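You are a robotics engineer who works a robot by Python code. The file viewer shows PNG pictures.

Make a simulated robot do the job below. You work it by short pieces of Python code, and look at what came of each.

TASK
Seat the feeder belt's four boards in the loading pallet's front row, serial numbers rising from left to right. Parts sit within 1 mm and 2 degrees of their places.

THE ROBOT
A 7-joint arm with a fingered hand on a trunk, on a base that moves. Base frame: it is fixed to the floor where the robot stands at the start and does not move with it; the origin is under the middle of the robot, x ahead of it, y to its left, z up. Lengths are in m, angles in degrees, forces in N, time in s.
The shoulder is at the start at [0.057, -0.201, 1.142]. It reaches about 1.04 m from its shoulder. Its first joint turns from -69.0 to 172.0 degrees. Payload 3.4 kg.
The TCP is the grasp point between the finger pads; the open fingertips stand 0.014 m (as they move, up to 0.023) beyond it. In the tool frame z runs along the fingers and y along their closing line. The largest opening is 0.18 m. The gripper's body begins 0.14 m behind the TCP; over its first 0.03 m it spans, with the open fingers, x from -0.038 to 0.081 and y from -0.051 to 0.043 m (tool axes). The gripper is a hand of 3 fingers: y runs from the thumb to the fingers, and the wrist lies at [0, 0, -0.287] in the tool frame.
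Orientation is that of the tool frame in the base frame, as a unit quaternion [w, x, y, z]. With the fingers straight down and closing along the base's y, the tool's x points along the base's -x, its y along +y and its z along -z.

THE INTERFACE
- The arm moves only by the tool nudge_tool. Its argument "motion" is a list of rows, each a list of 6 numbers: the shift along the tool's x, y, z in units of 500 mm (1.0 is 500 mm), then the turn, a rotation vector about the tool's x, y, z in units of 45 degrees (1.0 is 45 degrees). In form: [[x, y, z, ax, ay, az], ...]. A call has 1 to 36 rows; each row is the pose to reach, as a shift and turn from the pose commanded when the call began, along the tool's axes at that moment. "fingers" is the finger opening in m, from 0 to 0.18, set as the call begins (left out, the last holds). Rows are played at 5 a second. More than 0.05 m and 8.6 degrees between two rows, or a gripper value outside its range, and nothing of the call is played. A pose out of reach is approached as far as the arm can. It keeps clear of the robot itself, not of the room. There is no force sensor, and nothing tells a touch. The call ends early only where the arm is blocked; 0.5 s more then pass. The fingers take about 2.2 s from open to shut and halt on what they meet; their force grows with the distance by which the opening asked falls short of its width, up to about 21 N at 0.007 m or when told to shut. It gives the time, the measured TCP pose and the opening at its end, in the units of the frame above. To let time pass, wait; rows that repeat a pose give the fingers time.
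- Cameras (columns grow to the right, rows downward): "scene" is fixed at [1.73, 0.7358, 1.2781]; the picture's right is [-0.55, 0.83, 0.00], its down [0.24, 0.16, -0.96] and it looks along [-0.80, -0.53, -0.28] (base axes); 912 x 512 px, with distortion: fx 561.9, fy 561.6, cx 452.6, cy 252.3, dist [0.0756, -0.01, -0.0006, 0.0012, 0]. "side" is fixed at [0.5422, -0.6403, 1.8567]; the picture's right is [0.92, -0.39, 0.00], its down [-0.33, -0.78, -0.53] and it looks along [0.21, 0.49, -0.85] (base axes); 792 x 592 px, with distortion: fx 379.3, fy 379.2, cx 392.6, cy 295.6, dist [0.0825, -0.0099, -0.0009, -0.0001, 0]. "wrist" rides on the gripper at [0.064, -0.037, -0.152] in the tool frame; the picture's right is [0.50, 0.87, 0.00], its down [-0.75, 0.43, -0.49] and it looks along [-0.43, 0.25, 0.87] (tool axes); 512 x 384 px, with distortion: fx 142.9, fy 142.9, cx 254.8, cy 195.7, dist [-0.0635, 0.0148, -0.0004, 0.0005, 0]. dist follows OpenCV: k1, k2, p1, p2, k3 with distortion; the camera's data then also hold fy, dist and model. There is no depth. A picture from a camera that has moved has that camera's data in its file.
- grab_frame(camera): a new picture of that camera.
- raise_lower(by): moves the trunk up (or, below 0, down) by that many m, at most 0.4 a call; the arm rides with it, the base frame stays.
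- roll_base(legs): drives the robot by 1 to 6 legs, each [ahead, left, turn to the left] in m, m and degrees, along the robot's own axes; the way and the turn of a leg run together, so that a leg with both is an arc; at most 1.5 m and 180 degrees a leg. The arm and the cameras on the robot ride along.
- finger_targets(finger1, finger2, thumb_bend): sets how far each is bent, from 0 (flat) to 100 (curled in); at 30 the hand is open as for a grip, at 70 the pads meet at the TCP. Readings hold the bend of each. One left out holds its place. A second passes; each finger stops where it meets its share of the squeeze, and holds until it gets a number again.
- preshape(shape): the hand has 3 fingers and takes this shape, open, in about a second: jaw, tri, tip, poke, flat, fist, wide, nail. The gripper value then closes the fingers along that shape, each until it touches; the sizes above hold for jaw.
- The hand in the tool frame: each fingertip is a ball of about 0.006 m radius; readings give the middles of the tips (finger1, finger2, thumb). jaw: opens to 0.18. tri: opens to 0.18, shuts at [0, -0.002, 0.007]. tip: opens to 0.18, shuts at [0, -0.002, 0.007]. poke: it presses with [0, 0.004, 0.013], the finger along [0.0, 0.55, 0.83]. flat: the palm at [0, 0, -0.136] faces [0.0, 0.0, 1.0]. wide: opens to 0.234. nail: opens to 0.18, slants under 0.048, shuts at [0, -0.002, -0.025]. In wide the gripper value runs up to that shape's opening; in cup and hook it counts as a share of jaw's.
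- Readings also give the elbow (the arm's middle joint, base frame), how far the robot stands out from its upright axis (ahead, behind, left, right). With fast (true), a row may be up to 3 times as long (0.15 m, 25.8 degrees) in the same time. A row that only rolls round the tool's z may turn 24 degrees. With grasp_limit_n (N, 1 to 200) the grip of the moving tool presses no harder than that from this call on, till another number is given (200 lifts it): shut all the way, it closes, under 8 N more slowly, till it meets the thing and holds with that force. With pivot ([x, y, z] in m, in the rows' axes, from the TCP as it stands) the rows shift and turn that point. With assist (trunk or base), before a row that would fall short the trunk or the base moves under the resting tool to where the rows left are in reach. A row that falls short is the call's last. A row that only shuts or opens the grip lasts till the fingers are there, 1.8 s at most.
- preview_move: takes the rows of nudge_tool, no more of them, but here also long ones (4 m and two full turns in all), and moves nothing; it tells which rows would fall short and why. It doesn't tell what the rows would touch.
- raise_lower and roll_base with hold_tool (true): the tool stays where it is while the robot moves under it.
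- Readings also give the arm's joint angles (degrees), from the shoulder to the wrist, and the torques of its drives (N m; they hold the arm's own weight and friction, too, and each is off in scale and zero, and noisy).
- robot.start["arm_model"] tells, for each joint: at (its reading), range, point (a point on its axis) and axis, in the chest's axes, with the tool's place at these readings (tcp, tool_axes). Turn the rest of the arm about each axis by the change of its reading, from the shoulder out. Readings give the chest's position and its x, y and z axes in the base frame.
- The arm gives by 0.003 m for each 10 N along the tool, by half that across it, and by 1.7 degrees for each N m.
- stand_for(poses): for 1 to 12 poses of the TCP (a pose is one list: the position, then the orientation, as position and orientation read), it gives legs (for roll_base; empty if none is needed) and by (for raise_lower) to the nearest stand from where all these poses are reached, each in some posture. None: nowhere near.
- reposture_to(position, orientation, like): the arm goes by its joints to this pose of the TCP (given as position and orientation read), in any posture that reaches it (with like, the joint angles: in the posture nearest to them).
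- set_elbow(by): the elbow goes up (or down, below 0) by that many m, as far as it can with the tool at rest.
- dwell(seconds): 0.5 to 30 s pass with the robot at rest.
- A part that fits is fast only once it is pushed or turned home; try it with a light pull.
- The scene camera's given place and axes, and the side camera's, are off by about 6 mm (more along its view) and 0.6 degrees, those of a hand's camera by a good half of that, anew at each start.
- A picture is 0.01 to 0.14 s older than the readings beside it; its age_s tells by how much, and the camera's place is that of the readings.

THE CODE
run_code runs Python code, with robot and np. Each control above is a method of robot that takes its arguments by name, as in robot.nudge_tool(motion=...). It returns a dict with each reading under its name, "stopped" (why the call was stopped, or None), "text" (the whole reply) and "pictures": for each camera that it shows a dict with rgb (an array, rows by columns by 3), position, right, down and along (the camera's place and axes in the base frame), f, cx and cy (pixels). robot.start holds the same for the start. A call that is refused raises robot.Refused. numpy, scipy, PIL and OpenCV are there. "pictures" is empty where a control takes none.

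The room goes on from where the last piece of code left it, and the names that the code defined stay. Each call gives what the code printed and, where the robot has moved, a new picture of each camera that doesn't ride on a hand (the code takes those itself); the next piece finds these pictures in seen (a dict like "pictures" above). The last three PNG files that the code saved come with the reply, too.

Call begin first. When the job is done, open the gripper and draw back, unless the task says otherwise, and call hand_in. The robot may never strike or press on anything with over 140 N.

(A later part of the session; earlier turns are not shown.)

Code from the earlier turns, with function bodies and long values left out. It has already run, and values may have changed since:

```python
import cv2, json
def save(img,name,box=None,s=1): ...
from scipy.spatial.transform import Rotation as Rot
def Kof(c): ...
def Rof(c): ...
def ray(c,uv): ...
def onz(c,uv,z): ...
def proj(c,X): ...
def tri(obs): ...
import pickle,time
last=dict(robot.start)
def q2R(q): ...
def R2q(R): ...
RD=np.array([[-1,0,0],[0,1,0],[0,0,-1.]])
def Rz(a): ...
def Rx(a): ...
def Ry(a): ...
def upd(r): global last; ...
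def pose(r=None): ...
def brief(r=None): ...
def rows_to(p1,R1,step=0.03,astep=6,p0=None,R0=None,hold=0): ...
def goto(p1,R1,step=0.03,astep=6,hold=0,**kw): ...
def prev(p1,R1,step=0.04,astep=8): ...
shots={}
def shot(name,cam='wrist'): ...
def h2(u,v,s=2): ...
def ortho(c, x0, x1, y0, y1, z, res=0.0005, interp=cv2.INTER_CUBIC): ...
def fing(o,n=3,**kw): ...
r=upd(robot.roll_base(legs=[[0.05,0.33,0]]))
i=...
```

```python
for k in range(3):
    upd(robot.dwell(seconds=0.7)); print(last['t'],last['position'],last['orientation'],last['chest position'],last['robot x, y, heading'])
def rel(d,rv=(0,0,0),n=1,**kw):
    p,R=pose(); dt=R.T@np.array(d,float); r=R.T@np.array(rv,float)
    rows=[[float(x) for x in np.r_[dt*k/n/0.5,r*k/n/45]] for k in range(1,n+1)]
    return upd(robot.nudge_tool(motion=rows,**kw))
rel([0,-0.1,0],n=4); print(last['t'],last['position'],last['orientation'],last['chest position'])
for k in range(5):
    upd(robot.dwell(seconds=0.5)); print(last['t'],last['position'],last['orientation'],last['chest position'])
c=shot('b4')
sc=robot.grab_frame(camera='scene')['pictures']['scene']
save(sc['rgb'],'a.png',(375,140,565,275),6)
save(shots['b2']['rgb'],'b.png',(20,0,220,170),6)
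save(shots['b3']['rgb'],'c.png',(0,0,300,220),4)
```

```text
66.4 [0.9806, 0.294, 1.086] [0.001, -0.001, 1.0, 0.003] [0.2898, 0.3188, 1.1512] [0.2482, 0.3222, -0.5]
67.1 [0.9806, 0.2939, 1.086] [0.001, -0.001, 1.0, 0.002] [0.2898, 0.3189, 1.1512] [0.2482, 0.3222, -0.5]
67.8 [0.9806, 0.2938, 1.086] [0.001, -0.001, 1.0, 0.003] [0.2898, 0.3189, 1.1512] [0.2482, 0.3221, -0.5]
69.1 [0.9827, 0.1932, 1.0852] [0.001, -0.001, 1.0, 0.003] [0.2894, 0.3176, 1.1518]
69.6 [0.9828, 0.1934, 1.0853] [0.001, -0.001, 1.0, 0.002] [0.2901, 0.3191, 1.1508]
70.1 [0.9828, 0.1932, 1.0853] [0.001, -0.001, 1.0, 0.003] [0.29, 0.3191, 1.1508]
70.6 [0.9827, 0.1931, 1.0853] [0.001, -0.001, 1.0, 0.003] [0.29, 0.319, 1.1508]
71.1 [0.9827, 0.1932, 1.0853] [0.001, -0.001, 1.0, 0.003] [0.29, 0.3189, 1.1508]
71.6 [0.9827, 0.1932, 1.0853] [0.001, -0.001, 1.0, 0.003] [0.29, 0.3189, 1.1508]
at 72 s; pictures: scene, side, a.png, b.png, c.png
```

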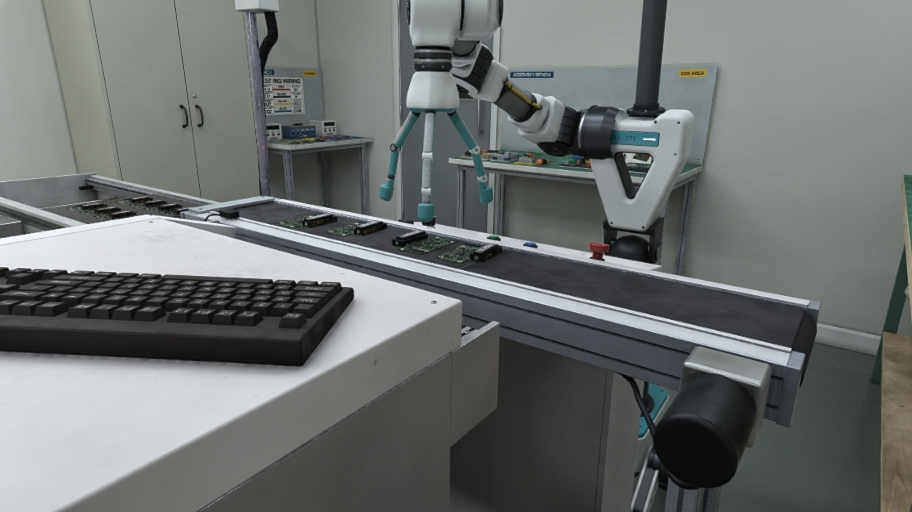

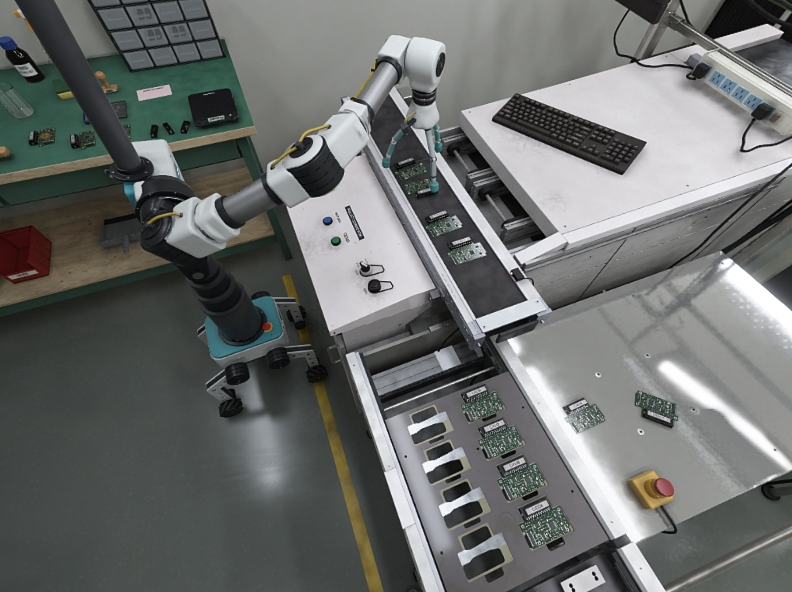

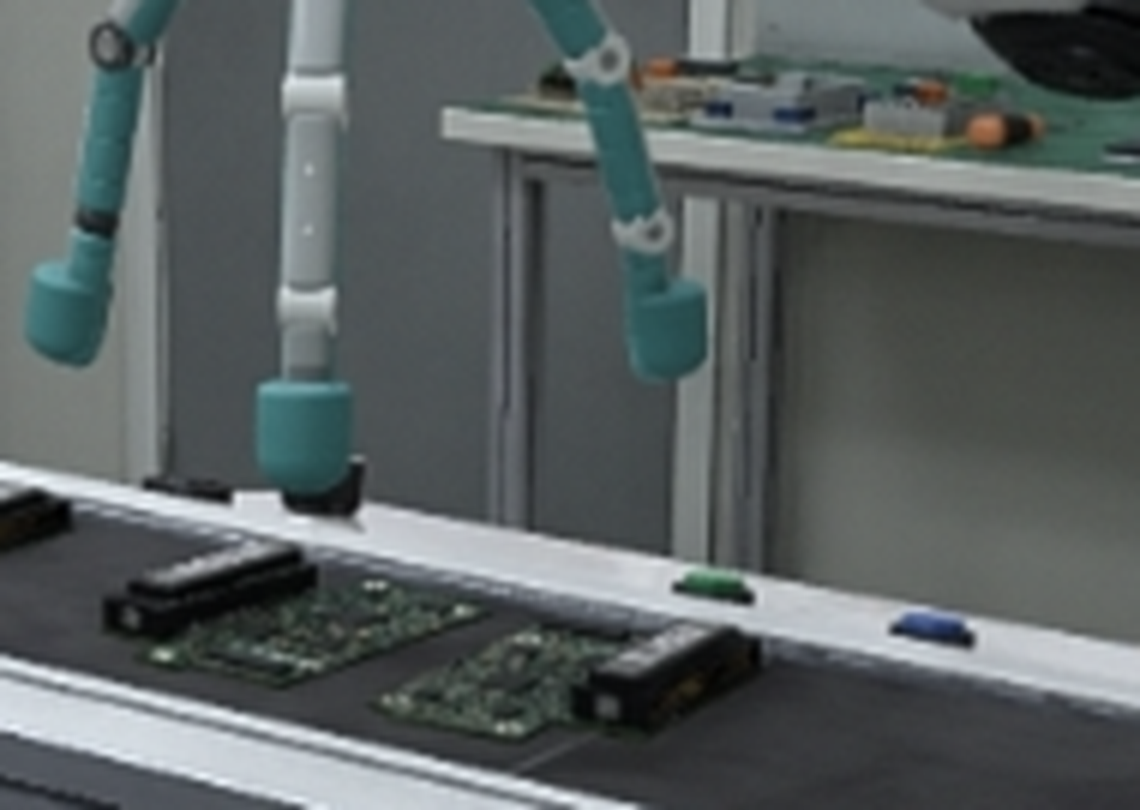

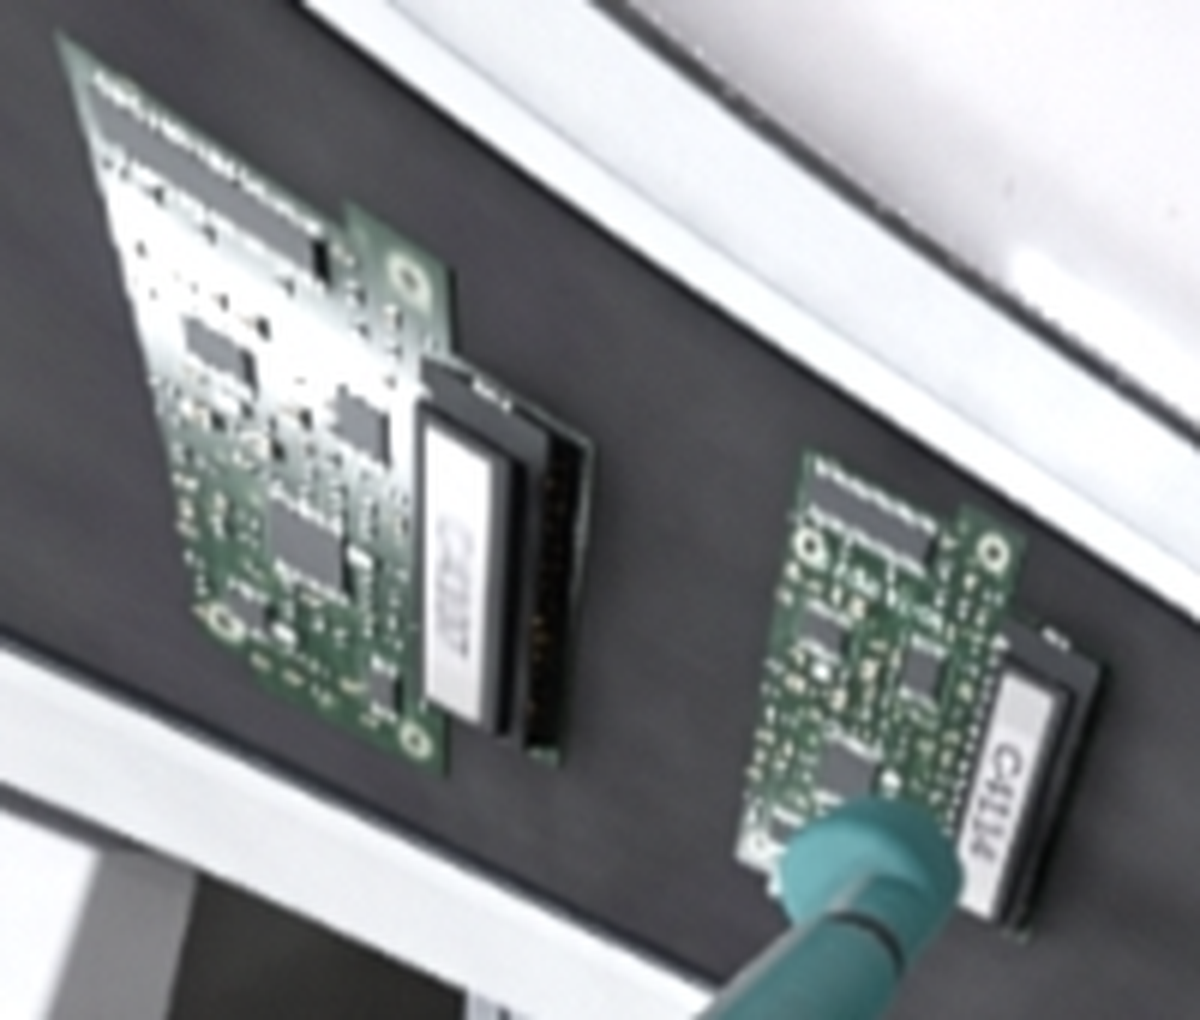

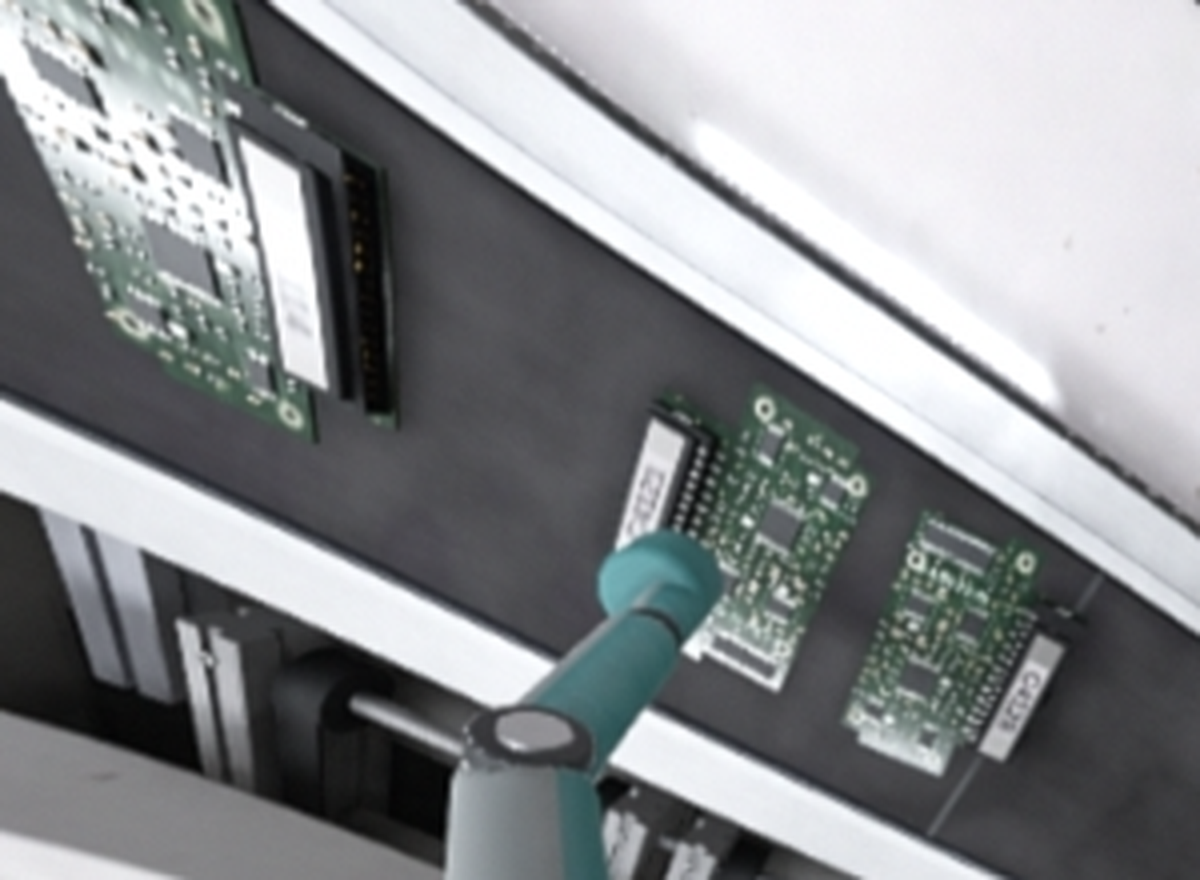

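```python
cmd=[np.array([0.9817,0.1935,1.0856]), Rx(0.2)@RD]
def sync():
    p,R=pose(); cmd[0]=p.copy(); cmd[1]=R.copy()
def mv(p1,R1=None,step=0.03,astep=6,hold=0,gain=0.25,**kw):
    p1=np.array(p1,float); R1=cmd[1] if R1 is None else R1
    rows=rows_to(p1,R1,step,astep,cmd[0],cmd[1],hold=hold)
    assert len(rows)<=36,len(rows)
    r=upd(robot.nudge_tool(motion=[[float(x) for x in a] for a in rows],**kw))
    p,R=pose(); e=p-p1
    cmd[0]=p1.copy(); cmd[1]=R1.copy()
    if r['stopped'] or np.linalg.norm(e)>0.006:
        print('!! STOPPED/off',r['stopped'],e, r['text'][-300:])
        if r['stopped'] or np.linalg.norm(e)>0.012: sync()
        r['bad']=True
    else:
        cmd[0]=cmd[0]+gain*e
        cmd[1]=Rot.from_rotvec(gain*Rot.from_matrix(R@R1.T).as_rotvec()).as_matrix()@R1
    return r
def shot(name,cam='wrist'):
    g=robot.grab_frame(camera=cam); c=dict(g['pictures'][cam]); c['tp'],c['tR']=pose(); c['cp'],c['cR']=cmd[0].copy(),cmd[1].copy(); c['tips']=last.get('fingertips')
    shots[name]=c; return c
i=5
for p,yaw in (([0.98,0.17,1.08],-45),([0.98,0.17,1.08],-90),([0.97,0.15,1.08],-135),([0.97,0.12,1.075],-180),([0.97,0.05,1.075],-180),([0.97,0.02,1.08],-120),([0.97,0.0,1.08],-60),([0.98,0.0,1.07],0),([0.98,-0.04,1.07],40),([0.99,-0.05,1.07],0)):
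    r=mv(p,Rz(yaw)@RD,astep=8,hold=2); brief(); shot('b%d'%i); i+=1
    if r.get('bad'): break
save(shots['b8']['rgb'],'a.png',None,2)
save(shots['b14']['rgb'],'b.png',None,2)
```

```text
t 73.4 p [0.9788 0.1695 1.0809] rot [  0.09  -0.21 -45.18] open 0.1799 stop None elbow [0.6387, 0.0306, 1.3193] J [124.4, 18.0, -108.0, 59.6, 116.5, -96.0, -6.3]
t 75.1 p [0.9785 0.1697 1.0793] rot [  0.16  -0.16 -89.84] open 0.1799 stop None elbow [0.6348, 0.0375, 1.3259] J [126.4, 16.9, -112.5, 59.1, 120.2, -94.3, 37.3]
t 77.0 p [0.9699 0.1511 1.0794] rot [  -0.11    0.04 -134.97] open 0.1799 stop None elbow [0.6172, 0.0234, 1.3471] J [130.4, 18.3, -119.9, 62.2, 126.0, -90.8, 80.3]
t 78.8 p [0.9695 0.1214 1.0737] rot [  0.   0. 180.] open 0.1799 stop None elbow [0.6159, 0.0128, 1.351] J [131.5, 20.0, -124.0, 63.0, 127.6, -88.9, 122.4]
t 80.1 p [0.9695 0.0492 1.0745] rot [   0.      0.11 -179.89] open 0.1799 stop None elbow [0.6045, -0.0223, 1.3424] J [131.0, 25.8, -123.7, 62.1, 124.4, -90.8, 117.0]
t 82.1 p [0.9699 0.0202 1.0813] rot [  -0.08    0.31 -120.1 ] open 0.1799 stop None elbow [0.6064, -0.0471, 1.3237] J [127.5, 29.5, -115.1, 60.5, 117.2, -95.9, 56.3]
t 84.6 p [0.9709 0.0004 1.0798] rot [  0.17  -0.3  -60.36] open 0.1799 stop None elbow [0.606, -0.06, 1.3039] J [126.1, 32.1, -109.7, 60.9, 112.3, -98.7, -3.8]
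t 87.1 p [ 0.9795 -0.0001  1.0699] rot [0.11 0.11 0.  ] open 0.1799 stop None elbow [0.6205, -0.0557, 1.2834] J [120.3, 31.5, -102.4, 57.4, 106.8, -101.1, -64.9]
t 89.0 p [ 0.98   -0.0403  1.071 ] rot [-0.11  0.04 40.13] open 0.1799 stop None elbow [0.6193, -0.0612, 1.275] J [120.7, 32.8, -101.2, 53.7, 104.6, -103.0, -109.8]
t 90.8 p [ 0.9913 -0.0502  1.0705] rot [ 0.11  0.11 -0.11] open 0.1799 stop None elbow [0.6293, -0.0478, 1.2723] J [119.6, 29.9, -102.2, 46.5, 104.5, -103.0, -74.0]
at 91 s; pictures: scene, side, a.png, b.png
```

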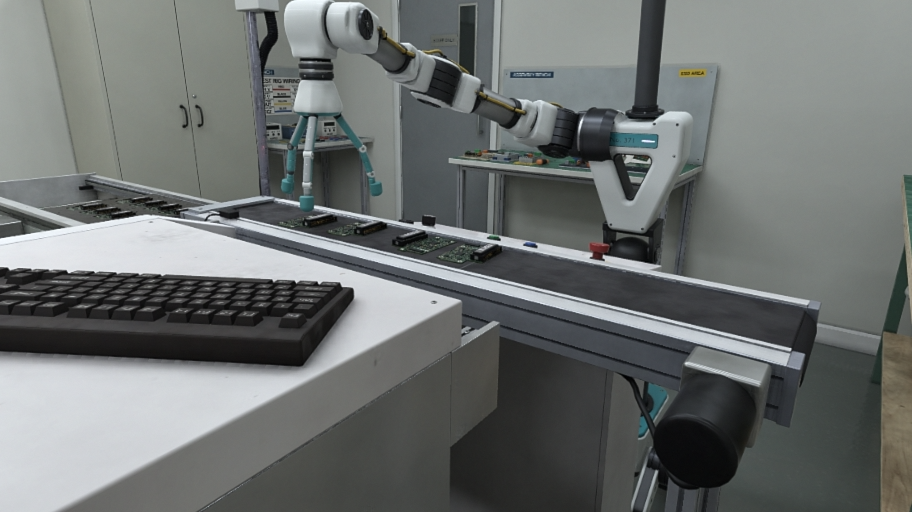

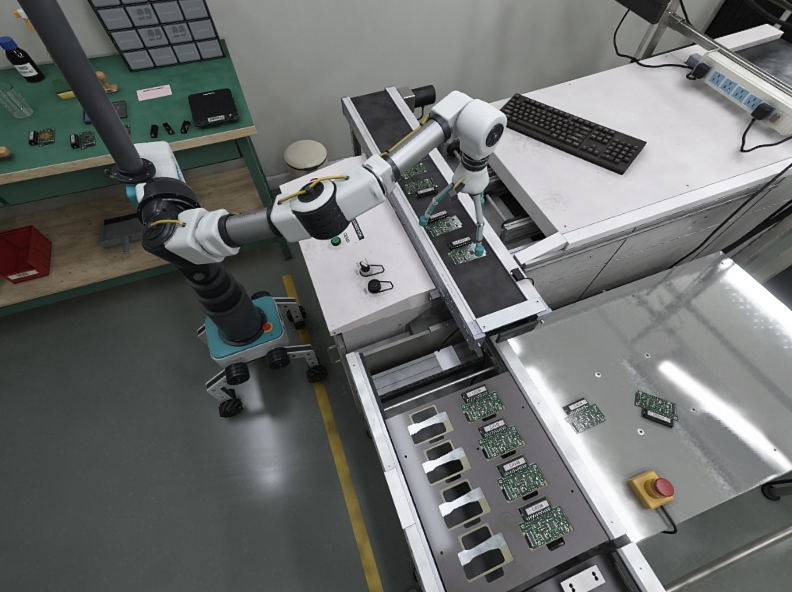

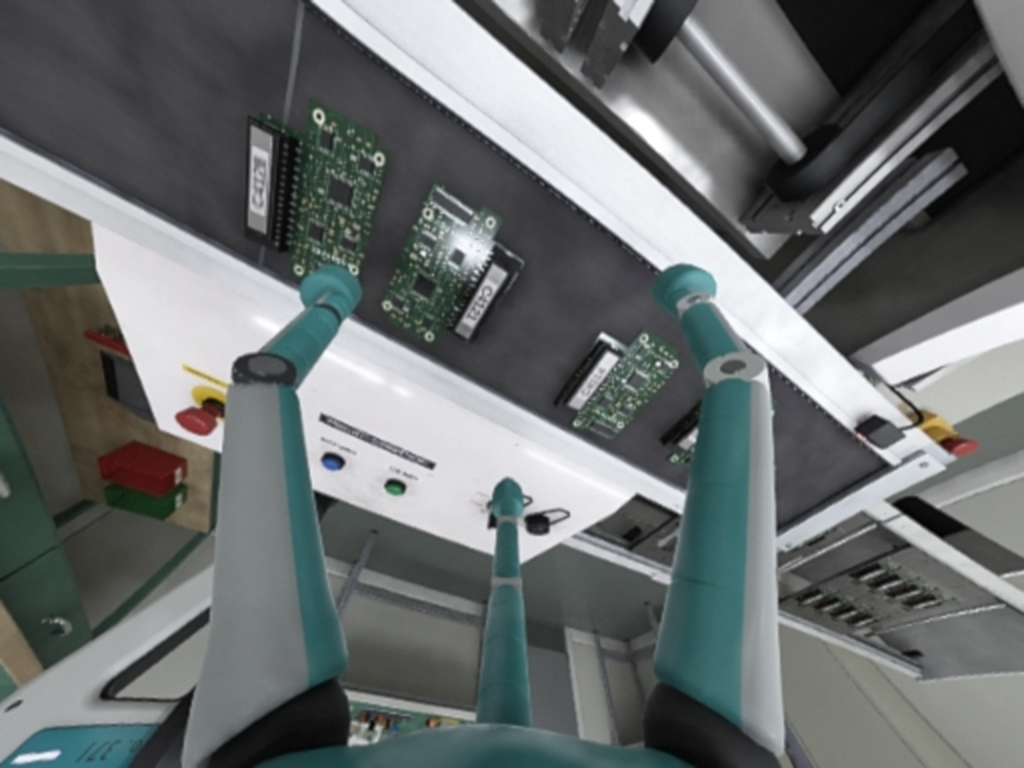

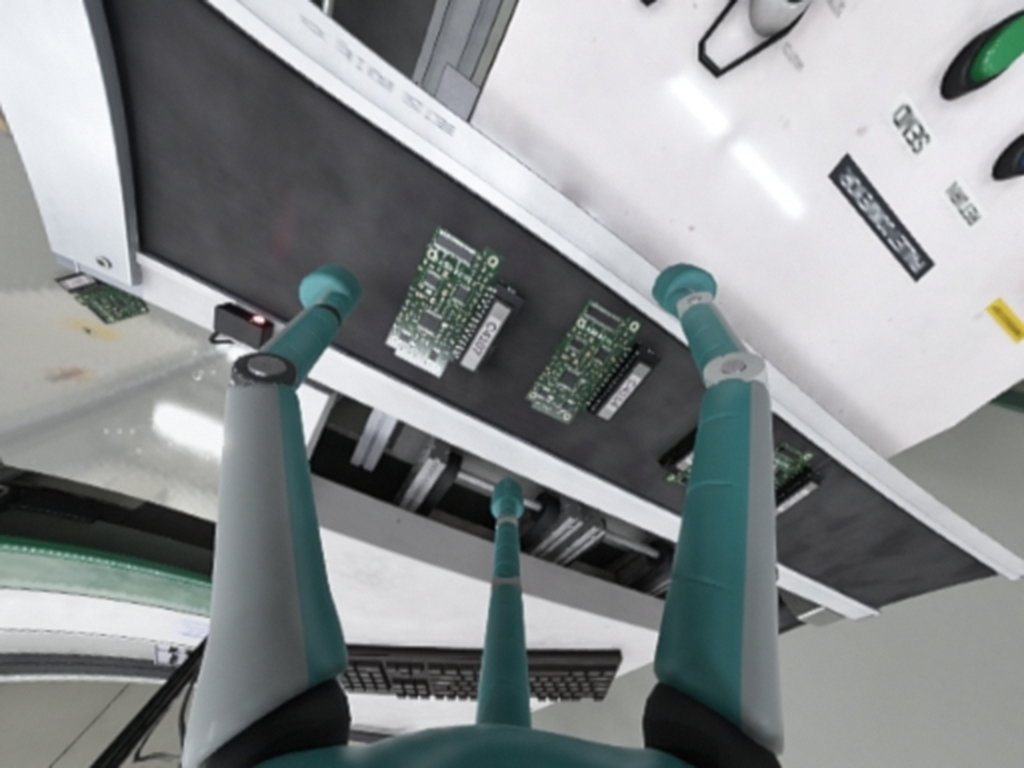

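```python
from scipy.optimize import least_squares
from scipy import ndimage as ndi
import os
def T_of(R,p):
    T=np.eye(4);T[:3,:3]=R;T[:3,3]=p;return T
def se3(v): return T_of(Rot.from_rotvec(v[3:]).as_matrix(),v[:3])
def lse3(T): return np.r_[T[:3,3],Rot.from_matrix(T[:3,:3]).as_rotvec()]
inv=np.linalg.inv
def camT(c): return T_of(Rof(c).T,c['position'])
def withT(c,T):
    d=dict(c); d['position']=T[:3,3].copy(); d['right'],d['down'],d['along']=T[:3,0].copy(),T[:3,1].copy(),T[:3,2].copy(); return d
def ap(T,X): return np.asarray(X,float).reshape(-1,3)@T[:3,:3].T+T[:3,3]
def pj(c,q):
    x=q[:,0]/q[:,2]; y=q[:,1]/q[:,2]
    k1,k2,p1,p2,k3=c['dist']; r2=x*x+y*y; g=1+k1*r2+k2*r2*r2+k3*r2**3
    xd=x*g+2*p1*x*y+p2*(r2+2*x*x); yd=y*g+p1*(r2+2*y*y)+2*p2*x*y
    uv=np.c_[c['f']*xd+c['cx'],c['fy']*yd+c['cy']]
    uv[(q[:,2]<0.01)|(r2>9)]=-1000
    return uv
def rect(c,Tco,box,z=0,res=0.0005,img=None):
    # Tco: object frame -> camera frame ; box=(x0,x1,y0,y1); up=+x, left=+y
    x0,x1,y0,y1=box
    nx=int(round((x1-x0)/res));ny=int(round((y1-y0)/res))
    X,Y=np.meshgrid(x1-res*np.arange(nx),y1-res*np.arange(ny),indexing='ij')
    uv=pj(c,ap(Tco,np.c_[X.ravel(),Y.ravel(),np.full(X.size,z)])).astype(np.float32)
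    im=c['rgb'] if img is None else img
    o=cv2.remap(im,uv[:,0].reshape(X.shape),uv[:,1].reshape(X.shape),cv2.INTER_CUBIC)
    h,w=c['rgb'].shape[:2]
    ok=((uv[:,0]>1)&(uv[:,0]<w-2)&(uv[:,1]>1)&(uv[:,1]<h-2)).reshape(X.shape)
    return o,ok
wn=[n for n in shots if 'wrist' in n or True]
HE0=np.mean([lse3(inv(T_of(c['tR'],c['tp']))@camT(c)) for c in shots.values()],axis=0); print(HE0, np.std([lse3(inv(T_of(c['tR'],c['tp']))@camT(c)) for c in shots.values()],axis=0))
HE=se3(HE0)
BB=(-0.065,0.065,-0.04,0.06)
# initial board frames (centre of main rectangle)
TB={'07':T_of(Rz(-1.5),[0.9945,-0.109,1.012]),'14':T_of(Rz(1),[0.982,0.008,1.012]),'21':T_of(Rz(178),[0.990,0.187,1.012]),'28':T_of(Rz(2),[0.991,0.259,1.012])}
rows=[]
for n in ('b14','b12','b8','b6'):
    c=shots[n]; rows.append(np.hstack([rect(c,inv(camT(c))@TB[k],BB)[0] for k in TB]))
save(np.vstack(rows),'a.png',None,1.2)
```

```text
[ 0.0641 -0.0372 -0.1524 -0.4668 -0.2697  1.0235] [0.0009 0.0011 0.0014 0.0014 0.0017 0.0013]
at 91 s; pictures: a.png
```

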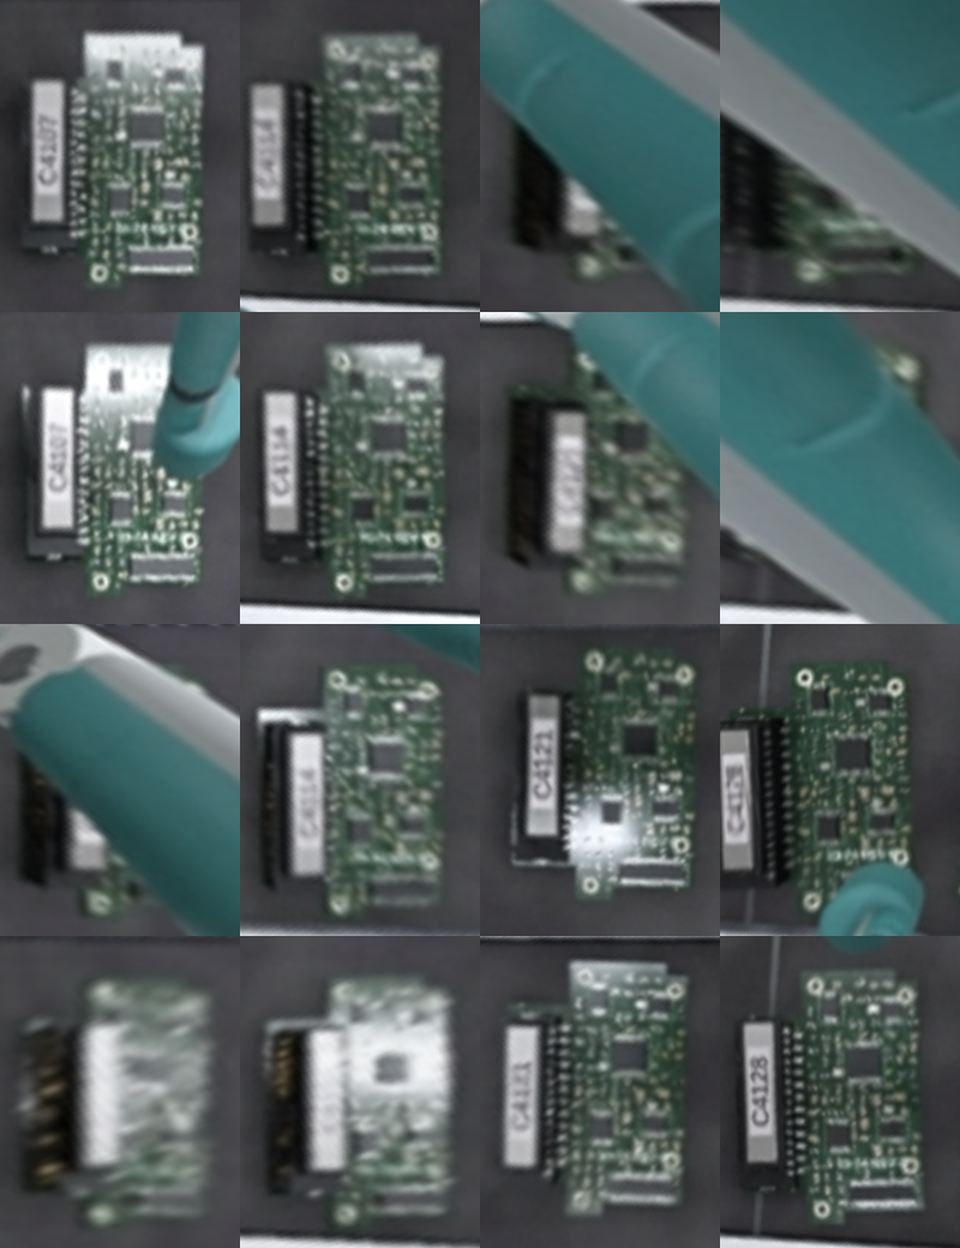

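```python
RES=0.0005
def prep(o):
    g=o[...,0].astype(np.float32)*0.7+o[...,2].astype(np.float32)*0.3
    g=np.log(g+25)
    d=cv2.GaussianBlur(g,(0,0),1.0)-cv2.GaussianBlur(g,(0,0),5)
    return d
def teal(o):
    o=o.astype(np.float32); m=(o[...,2]>o[...,0]*1.35+6)&(o[...,1]>o[...,0]*1.35+6)&(o[...,2]>0.85*o[...,1])
    m=cv2.morphologyEx(m.astype(np.uint8),cv2.MORPH_OPEN,np.ones((5,5),np.uint8))
    return cv2.dilate(m,np.ones((7,7),np.uint8))>0
def subpix(m,i,j):
    if 0<i<m.shape[0]-1 and 0<j<m.shape[1]-1:
        g=np.array([(m[i+1,j]-m[i-1,j])/2,(m[i,j+1]-m[i,j-1])/2])
        hxy=(m[i+1,j+1]-m[i+1,j-1]-m[i-1,j+1]+m[i-1,j-1])/4
        H=np.array([[m[i+1,j]-2*m[i,j]+m[i-1,j],hxy],[hxy,m[i,j+1]-2*m[i,j]+m[i,j-1]]])
        if np.linalg.det(H)>1e-9:
            d=-np.linalg.solve(H,g)
            if np.abs(d).max()<1.2: return i+d[0],j+d[1]
    return None
def gsd(c,Tco,X):
    e=0.001; P_=pj(c,ap(Tco,[X,X+np.array([e,0,0]),X+np.array([0,e,0])]))
    s=np.linalg.svd(np.array([P_[1]-P_[0],P_[2]-P_[0]]),compute_uv=False)
    return 1/max(s[1],1e-6)   # worst mm per px
def match(c,Tco,obj,srch=6,thr=0.55,maxg=3.2,pre=None):
    box=obj['box'];hp=obj['hp']
    o,ok=rect(c,Tco,box,obj.get('z',0),RES); f=(obj.get('prep') or prep)(o); bad=teal(o)|~ok
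    out=[]
    for k,X in enumerate(obj['pts']):
        i=int(round((box[1]-X[0])/RES)); j=int(round((box[3]-X[1])/RES))
        if min(i,j)-hp-srch<0 or i+hp+srch>=f.shape[0] or j+hp+srch>=f.shape[1]: continue
        if bad[i-hp:i+hp+1,j-hp:j+hp+1].mean()>0.03: continue
        if gsd(c,Tco,X)>maxg: continue
        t=obj['tpl'][i-hp:i+hp+1,j-hp:j+hp+1]
        m=cv2.matchTemplate(f[i-hp-srch:i+hp+srch+1,j-hp-srch:j+hp+srch+1],t,cv2.TM_CCOEFF_NORMED)
        a,b=np.unravel_index(m.argmax(),m.shape)
        if m[a,b]<thr: continue
        s=subpix(m,a,b)
        if s is None: continue
        Y=np.array([X[0]-(s[0]-srch)*RES,X[1]-(s[1]-srch)*RES,obj.get('z',0)])
        out.append((k,pj(c,ap(Tco,Y))[0],float(m[a,b])))
    return out
def coarse(c,Tco,obj,inner,srch=0.012,yaws=(0,)):
    # whole-template shift search, returns corrected Tco and score
    box=obj['box'];best=(-1,None)
    i0=int(round((box[1]-inner[1])/RES));i1=int(round((box[1]-inner[0])/RES));j0=int(round((box[3]-inner[3])/RES));j1=int(round((box[3]-inner[2])/RES))
    t=obj['tpl'][i0:i1,j0:j1]
    for yw in yaws:
        T=Tco@T_of(Rz(yw),[0,0,0])
        o,ok=rect(c,T,(inner[0]-srch,inner[1]+srch,inner[2]-srch,inner[3]+srch),obj.get('z',0),RES); f=(obj.get('prep') or prep)(o); f[teal(o)|~ok]=0
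        m=cv2.matchTemplate(f,t,cv2.TM_CCOEFF_NORMED); a,b=np.unravel_index(m.argmax(),m.shape)
        if m[a,b]>best[0]: best=(float(m[a,b]),T@T_of(np.eye(3),[srch-a*RES,srch-b*RES,0]))
    return best
BIN=(-0.05,0.05,-0.024,0.022)
c=shots['b12']
BO={'box':BB,'hp':14,'pts':np.array([[x,y,0] for x in np.arange(-0.042,0.043,0.012) for y in (-0.017,-0.006,0.005,0.016)])}
BO['tpl']=prep(rect(c,inv(camT(c))@TB['14'],BB)[0])
names=['b%d'%i for i in range(15)]
def toolT(c):
    if 'cp' in c:
        R=Rot.from_rotvec(0.5*Rot.from_matrix(c['tR']@c['cR'].T).as_rotvec()).as_matrix()@c['cR']
        return T_of(R,(c['tp']+c['cp'])/2)
    return T_of(c['tR'],c['tp'])
def toolT2(c):
    # blend of the tool reading and the camera's own reading
    A=toolT(c); B=camT(c)@inv(se3(HE0)); return A@se3(lse3(inv(A)@B)*np.array([.35,.35,.35,.4,.4,.4]))
CT={n:toolT2(shots[n])@HE for n in names}
obs=[]
for n in names:
    c=shots[n]; s=''
    for k in TB:
        Tco=inv(CT[n])@TB[k]
        if gsd(c,Tco,np.zeros(3))>3.0: continue
        sc_,T=coarse(c,Tco,BO,BIN,yaws=(-3,-1.5,0,1.5,3))
        if sc_<0.3: continue
        m=match(c,T,BO,5); s+=' %s %.2f n%d'%(k,sc_,len(m))
        if len(m)>=6: obs+=[(n,k,a,uv,q) for a,uv,q in m]
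    print(n,s)
```

```text
b0  07 0.83 n31 14 0.86 n31
b1  07 0.67 n24 14 0.84 n32 21 0.61 n27 28 0.51 n11
b2  07 0.32 n9 14 0.71 n20 21 0.66 n29 28 0.82 n32
b3  21 0.61 n21 28 0.86 n32
b4  14 0.70 n28 21 0.69 n29 28 0.87 n32
b5  14 0.36 n14 21 0.63 n29 28 0.82 n29
b6  14 0.55 n16 21 0.79 n32 28 0.80 n31
b7  14 0.59 n22 21 0.77 n30 28 0.73 n30
b8  14 0.63 n31 21 0.73 n30 28 0.67 n23
b9  07 0.53 n18 14 0.73 n27 21 0.75 n27 28 0.68 n28
b10  07 0.56 n20 14 0.62 n25 21 0.55 n17
b11  07 0.57 n22 14 0.82 n32 21 0.58 n28 28 0.70 n30
b12  07 0.67 n20 14 0.99 n32 21 0.51 n14
b13  07 0.72 n29 14 0.79 n31
b14  07 0.81 n32 14 0.88 n32
at 91 s; pictures: none, as the robot has not moved
```

```python
from scipy.sparse import lil_matrix
def BA(names,keys,obs,CT,TB,HE,pts,fixHE=False,optpts=True,sigpx=0.15,verbose=True,tiltsig=0.004):
    ni={n:i for i,n in enumerate(names)};ki={k:i for i,k in enumerate(keys)}
    N,K,M=len(names),len(keys),len(pts)
    on=np.array([ni[o[0]] for o in obs]);ok_=np.array([ki[o[1]] for o in obs]);op=np.array([o[2] for o in obs]);ouv=np.array([o[3] for o in obs])
    TT=[toolT2(shots[n]) for n in names]; c0=shots[names[0]]
    def unpack(x):
        C_=[CT[n]@se3(x[6*i:6*i+6]) for i,n in enumerate(names)]
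        B_=[TB[k]@se3(x[6*N+6*i:6*N+6*i+6]) for i,k in enumerate(keys)]
        H=HE@se3(x[6*(N+K):6*(N+K)+6]); s=x[6*(N+K)+6]; dp=x[6*(N+K)+7:].reshape(M,3)
        return C_,B_,H,s,dp
    def fun(x):
        C_,B_,H,s,dp=unpack(x)
        X=(pts*(1+s)+dp)[op]; Bm=np.array(B_)[ok_]; Ci=np.array([inv(a) for a in C_])[on]
        Xw=np.einsum('nij,nj->ni',Bm[:,:3,:3],X)+Bm[:,:3,3]; q=np.einsum('nij,nj->ni',Ci[:,:3,:3],Xw)+Ci[:,:3,3]
        e=(pj(c0,q)-ouv)/sigpx; r=np.linalg.norm(e,axis=1,keepdims=True); e=e*np.sqrt(np.log1p((r/1.5)**2)+1e-12)*1.5/(r+1e-9)
        pr=[lse3(inv(TT[i])@C_[i]@inv(H))/np.array([.0008]*3+[.0025]*3) for i in range(N)]
        he=lse3(inv(se3(HE0))@H)/np.array([.004]*3+[.007]*3)
        if fixHE: he=x[6*(N+K):6*(N+K)+6]/1e-6
        tl=[b[:2,2]/tiltsig for b in B_]
        pp=dp/(np.array([.0003,.0003,.0005]) if optpts else 1e-6)
        return np.r_[e.ravel(),np.ravel(pr),he,np.ravel(tl),pp.ravel(),s/(0.03 if optpts else 1e-6)]
    x0=np.zeros(6*(N+K)+7+3*M)
    sol=least_squares(fun,x0,x_scale=0.001,method='trf',max_nfev=25)
    C_,B_,H,s,dp=unpack(sol.x)
    e=sol.fun[:2*len(obs)].reshape(-1,2)*sigpx
    if verbose:
        print('median px',np.median(np.linalg.norm(e,axis=1)),'scale',s,'n',len(obs))
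        print('HE delta (tool frame)',H[:3,3]-HE0[:3],Rot.from_matrix(H[:3,:3]@se3(HE0)[:3,:3].T).as_rotvec(degrees=True))
        print('pose resid rms',np.std([lse3(inv(TT[i])@C_[i]@inv(H)) for i in range(N)],axis=0))
        for k,b in zip(keys,B_): print(k,b[:3,3],np.round(Rot.from_matrix(b[:3,:3]).as_euler('xyz',degrees=True),2))
    return dict(zip(names,C_)),dict(zip(keys,B_)),H,s,dp
t0=time.time()
CT,TB,HE,s,dp=BA(names,list(TB),obs,CT,TB,HE,BO['pts']); print(time.time()-t0)
print(np.round(dp[:,2].reshape(-1,4)*1000,2))
```

```text
median px 0.10759453255180854 scale -0.008379425061454693 n 1169
HE delta (tool frame) [0.002  0.0024 0.    ] [-0.0141 -0.2319  0.2455]
pose resid rms [0.0004 0.0004 0.0006 0.0013 0.0013 0.0015]
07 [ 0.9917 -0.1057  1.0155] [ 0.09 -0.14 -2.53]
14 [0.9797 0.01   1.0154] [-0.17  0.03  0.91]
21 [0.9889 0.1894 1.0154] [  0.     0.07 176.06]
28 [0.9909 0.2616 1.0155] [-0.01  0.03  2.85]
14.615538358688354
[[-0.48  0.29 -0.18 -0.46]
 [-0.58 -0.02 -0.63 -0.05]
 [-0.2   0.74  0.12 -0.28]
 [ 0.72  1.05  0.27  0.07]
 [ 0.16  0.08  0.66  0.52]
 [-0.04 -0.35 -0.22  0.09]
 [-0.11  0.57 -0.31 -0.2 ]
 [-0.39  0.88 -0.88 -0.81]]
at 91 s; pictures: none, as the robot has not moved
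```

```python
def mosaic(pairs,box,z=0,res=RES,maxg=2.2,fn=None,pw=3):
    acc=0;ws=0
    for c,Tco in pairs:
        o,ok=rect(c,Tco,box,z,res)
        ctr=np.array([(box[0]+box[1])/2,(box[2]+box[3])/2,z]); g=gsd(c,Tco,ctr)
        if g>maxg: continue
        o5=cv2.resize(o,None,fx=res/RES,fy=res/RES,interpolation=cv2.INTER_AREA)
        tm=cv2.dilate(teal(o5).astype(np.uint8),np.ones((21,21),np.uint8)); tm=cv2.resize(tm,(o.shape[1],o.shape[0]),interpolation=cv2.INTER_NEAREST)>0
        w=(ok&~tm).astype(np.float32)/g**pw
        v=o.astype(np.float32) if fn is None else fn(o)[...,None]
        acc=acc+v*w[...,None]; ws=ws+w
    return acc/(ws[...,None]+1e-9)
for it in range(2):
    used=sorted(set((o[0],o[1]) for o in obs))
    pairs=[(shots[n],inv(CT[n])@TB[k]) for n,k in used]
    BO['tpl']=mosaic(pairs,BB,fn=prep)[...,0].astype(np.float32)
    obs=[]
    for n,k in used:
        obs+=[(n,k,a,uv,q) for a,uv,q in match(shots[n],inv(CT[n])@TB[k],BO,4,thr=0.65,maxg=2.8)]
    CT,TB,HE,s,dp=BA(names,list(TB),obs,CT,TB,HE,BO['pts'])
print(np.round(dp[:,2].reshape(-1,4)*1000,2))
def grid(im,box,res,step=0.01):
    im=np.clip(im,0,255).astype(np.uint8).copy()
    for x in np.arange(np.ceil(box[0]/step)*step,box[1],step):
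        i=int(round((box[1]-x)/res)); cv2.line(im,(0,i),(12,i),(255,255,0),1); cv2.putText(im,'%.0f'%(x*1000),(14,i+4),0,0.4,(255,255,0),1)
    for y in np.arange(np.ceil(box[2]/step)*step,box[3],step):
        j=int(round((box[3]-y)/res)); cv2.line(im,(j,0),(j,12),(255,255,0),1); cv2.putText(im,'%.0f'%(y*1000),(j-10,24),0,0.4,(255,255,0),1)
    return im
pairs=[(shots[n],inv(CT[n])@TB[k]) for n,k in used]
save(grid(mosaic(pairs,BB,0,0.000125),BB,0.000125),'a.png')
save(np.hstack([grid(mosaic(pairs,(-0.05,0.05,0.01,0.06),z,0.0002),(-0.05,0.05,0.01,0.06),0.0002) for z in (0.010,0.012,0.014,0.016,0.018,0.020)]),'b.png')
```

```text
median px 0.09114836956040466 scale -0.0002377907052004483 n 1090
HE delta (tool frame) [0.002  0.0024 0.0006] [-0.0038 -0.2415  0.2375]
pose resid rms [0.0004 0.0004 0.0005 0.0011 0.0009 0.0015]
07 [ 0.9917 -0.1058  1.0149] [ 0.04 -0.03 -2.55]
14 [0.9797 0.01   1.0147] [-0.06 -0.07  0.89]
21 [0.9889 0.1894 1.0148] [ -0.     0.02 176.09]
28 [0.9909 0.2616 1.0149] [-0.01  0.05  2.84]
median px 0.0902406295116544 scale -0.0006043123394223937 n 1085
HE delta (tool frame) [ 0.002   0.0024 -0.0005] [ 0.0022 -0.2382  0.2363]
pose resid rms [0.0004 0.0004 0.0005 0.001  0.0009 0.0015]
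07 [ 0.9917 -0.1057  1.016 ] [ 0.04 -0.03 -2.55]
14 [0.9797 0.01   1.0158] [-0.07 -0.07  0.88]
21 [0.9889 0.1894 1.0159] [  0.     0.02 176.08]
28 [0.9909 0.2617 1.0159] [-0.01  0.06  2.83]
[[-0.59 -0.24 -0.08 -0.44]
 [-0.48  0.08 -0.4   0.08]
 [-0.    0.75  0.21 -0.17]
 [ 0.72  0.93  0.33  0.11]
 [ 0.05 -0.13  0.57  0.29]
 [-0.06 -0.42 -0.13  0.02]
 [-0.14  0.57 -0.2  -0.16]
 [-0.38  0.23 -0.32 -0.59]]
at 91 s; pictures: a.png, b.png
```

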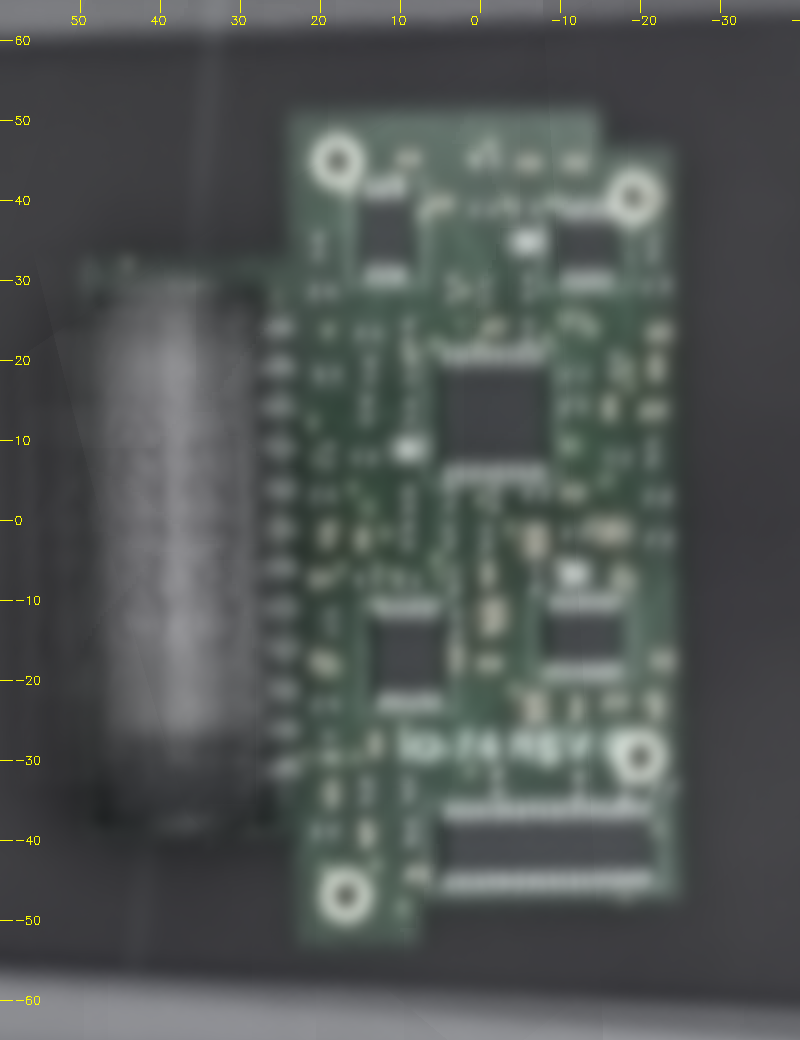

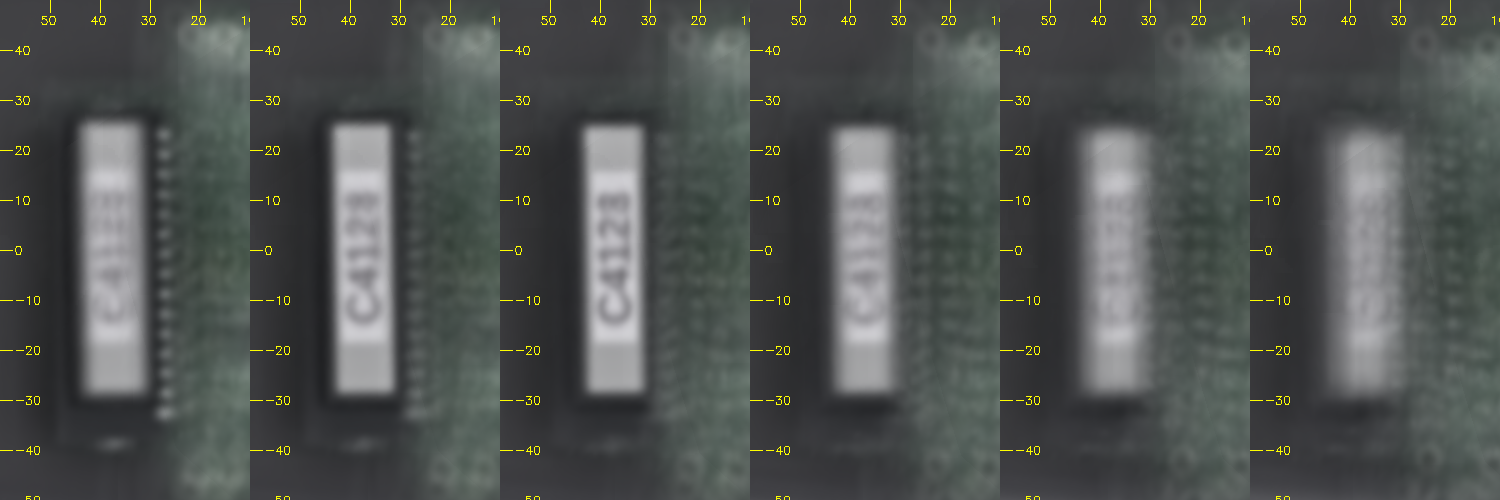

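```python
i=15
mv([0.98,0.0,1.11],RD)
for p,R in (([0.98,0.0,1.11],Rx(25)@RD),([0.98,0.04,1.11],Rx(25)@RD),([0.98,0.02,1.11],Rx(-25)@RD),([0.98,0.07,1.11],Rx(-25)@RD),([0.98,0.04,1.11],Ry(-25)@RD),([1.0,0.02,1.11],Ry(-25)@RD),([0.95,0.04,1.11],Ry(8)@RD),([0.98,0.0,1.10],RD)):
    r=mv(p,R,astep=6,hold=2); brief(); shot('b%d'%i); i+=1
    if r.get('bad'): break
save(np.hstack([shots['b15']['rgb'],shots['b17']['rgb']]),'a.png',None,1.5)
```

```text
t 94.7 p [ 0.9794 -0.0011  1.1102] rot [24.96  0.14 -0.09] open 0.1799 stop None elbow [0.628, -0.0441, 1.2714] J [118.3, 30.2, -89.9, 34.0, 117.4, -107.7, -77.3]
t 96.5 p [0.9789 0.0409 1.1102] rot [24.96  0.14 -0.09] open 0.1799 stop None elbow [0.6187, -0.0592, 1.2727] J [119.0, 32.4, -91.3, 44.4, 120.5, -103.5, -69.9]
t 98.9 p [0.9797 0.0197 1.1096] rot [-24.96   0.02   0.11] open 0.1799 stop None elbow [0.6371, 0.0103, 1.3102] J [125.8, 20.5, -112.1, 60.9, 97.2, -107.7, -58.3]
t 100.3 p [0.9796 0.0696 1.1084] rot [-24.82   0.     0.  ] open 0.1799 stop None elbow [0.6435, 0.0459, 1.3144] J [124.3, 15.9, -110.6, 59.5, 98.4, -108.6, -54.9]
t 103.0 p [0.9818 0.0401 1.1088] rot [ -0.08 -25.07   0.37] open 0.1799 stop None elbow [0.5466, -0.1433, 1.2901] J [128.5, 47.2, -103.2, 94.8, 93.7, -81.3, -43.8]
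t 104.2 p [0.9994 0.0199 1.1118] rot [ -0.3  -25.07   0.3 ] open 0.1799 stop None elbow [0.5554, -0.1387, 1.2863] J [127.2, 46.3, -102.9, 89.6, 93.6, -81.0, -48.1]
t 106.2 p [0.951  0.0412 1.1096] rot [0.23 8.26 0.02] open 0.1799 stop None elbow [0.637, -0.0069, 1.3007] J [121.9, 23.7, -100.7, 48.1, 111.0, -112.5, -64.7]
t 108.2 p [ 0.9814 -0.001   1.0977] rot [-0.11 -0.34  0.11] open 0.1799 stop None elbow [0.6195, -0.0447, 1.2946] J [121.0, 29.9, -101.0, 54.2, 106.0, -103.4, -66.2]
at 108 s; pictures: scene, side, a.png
```

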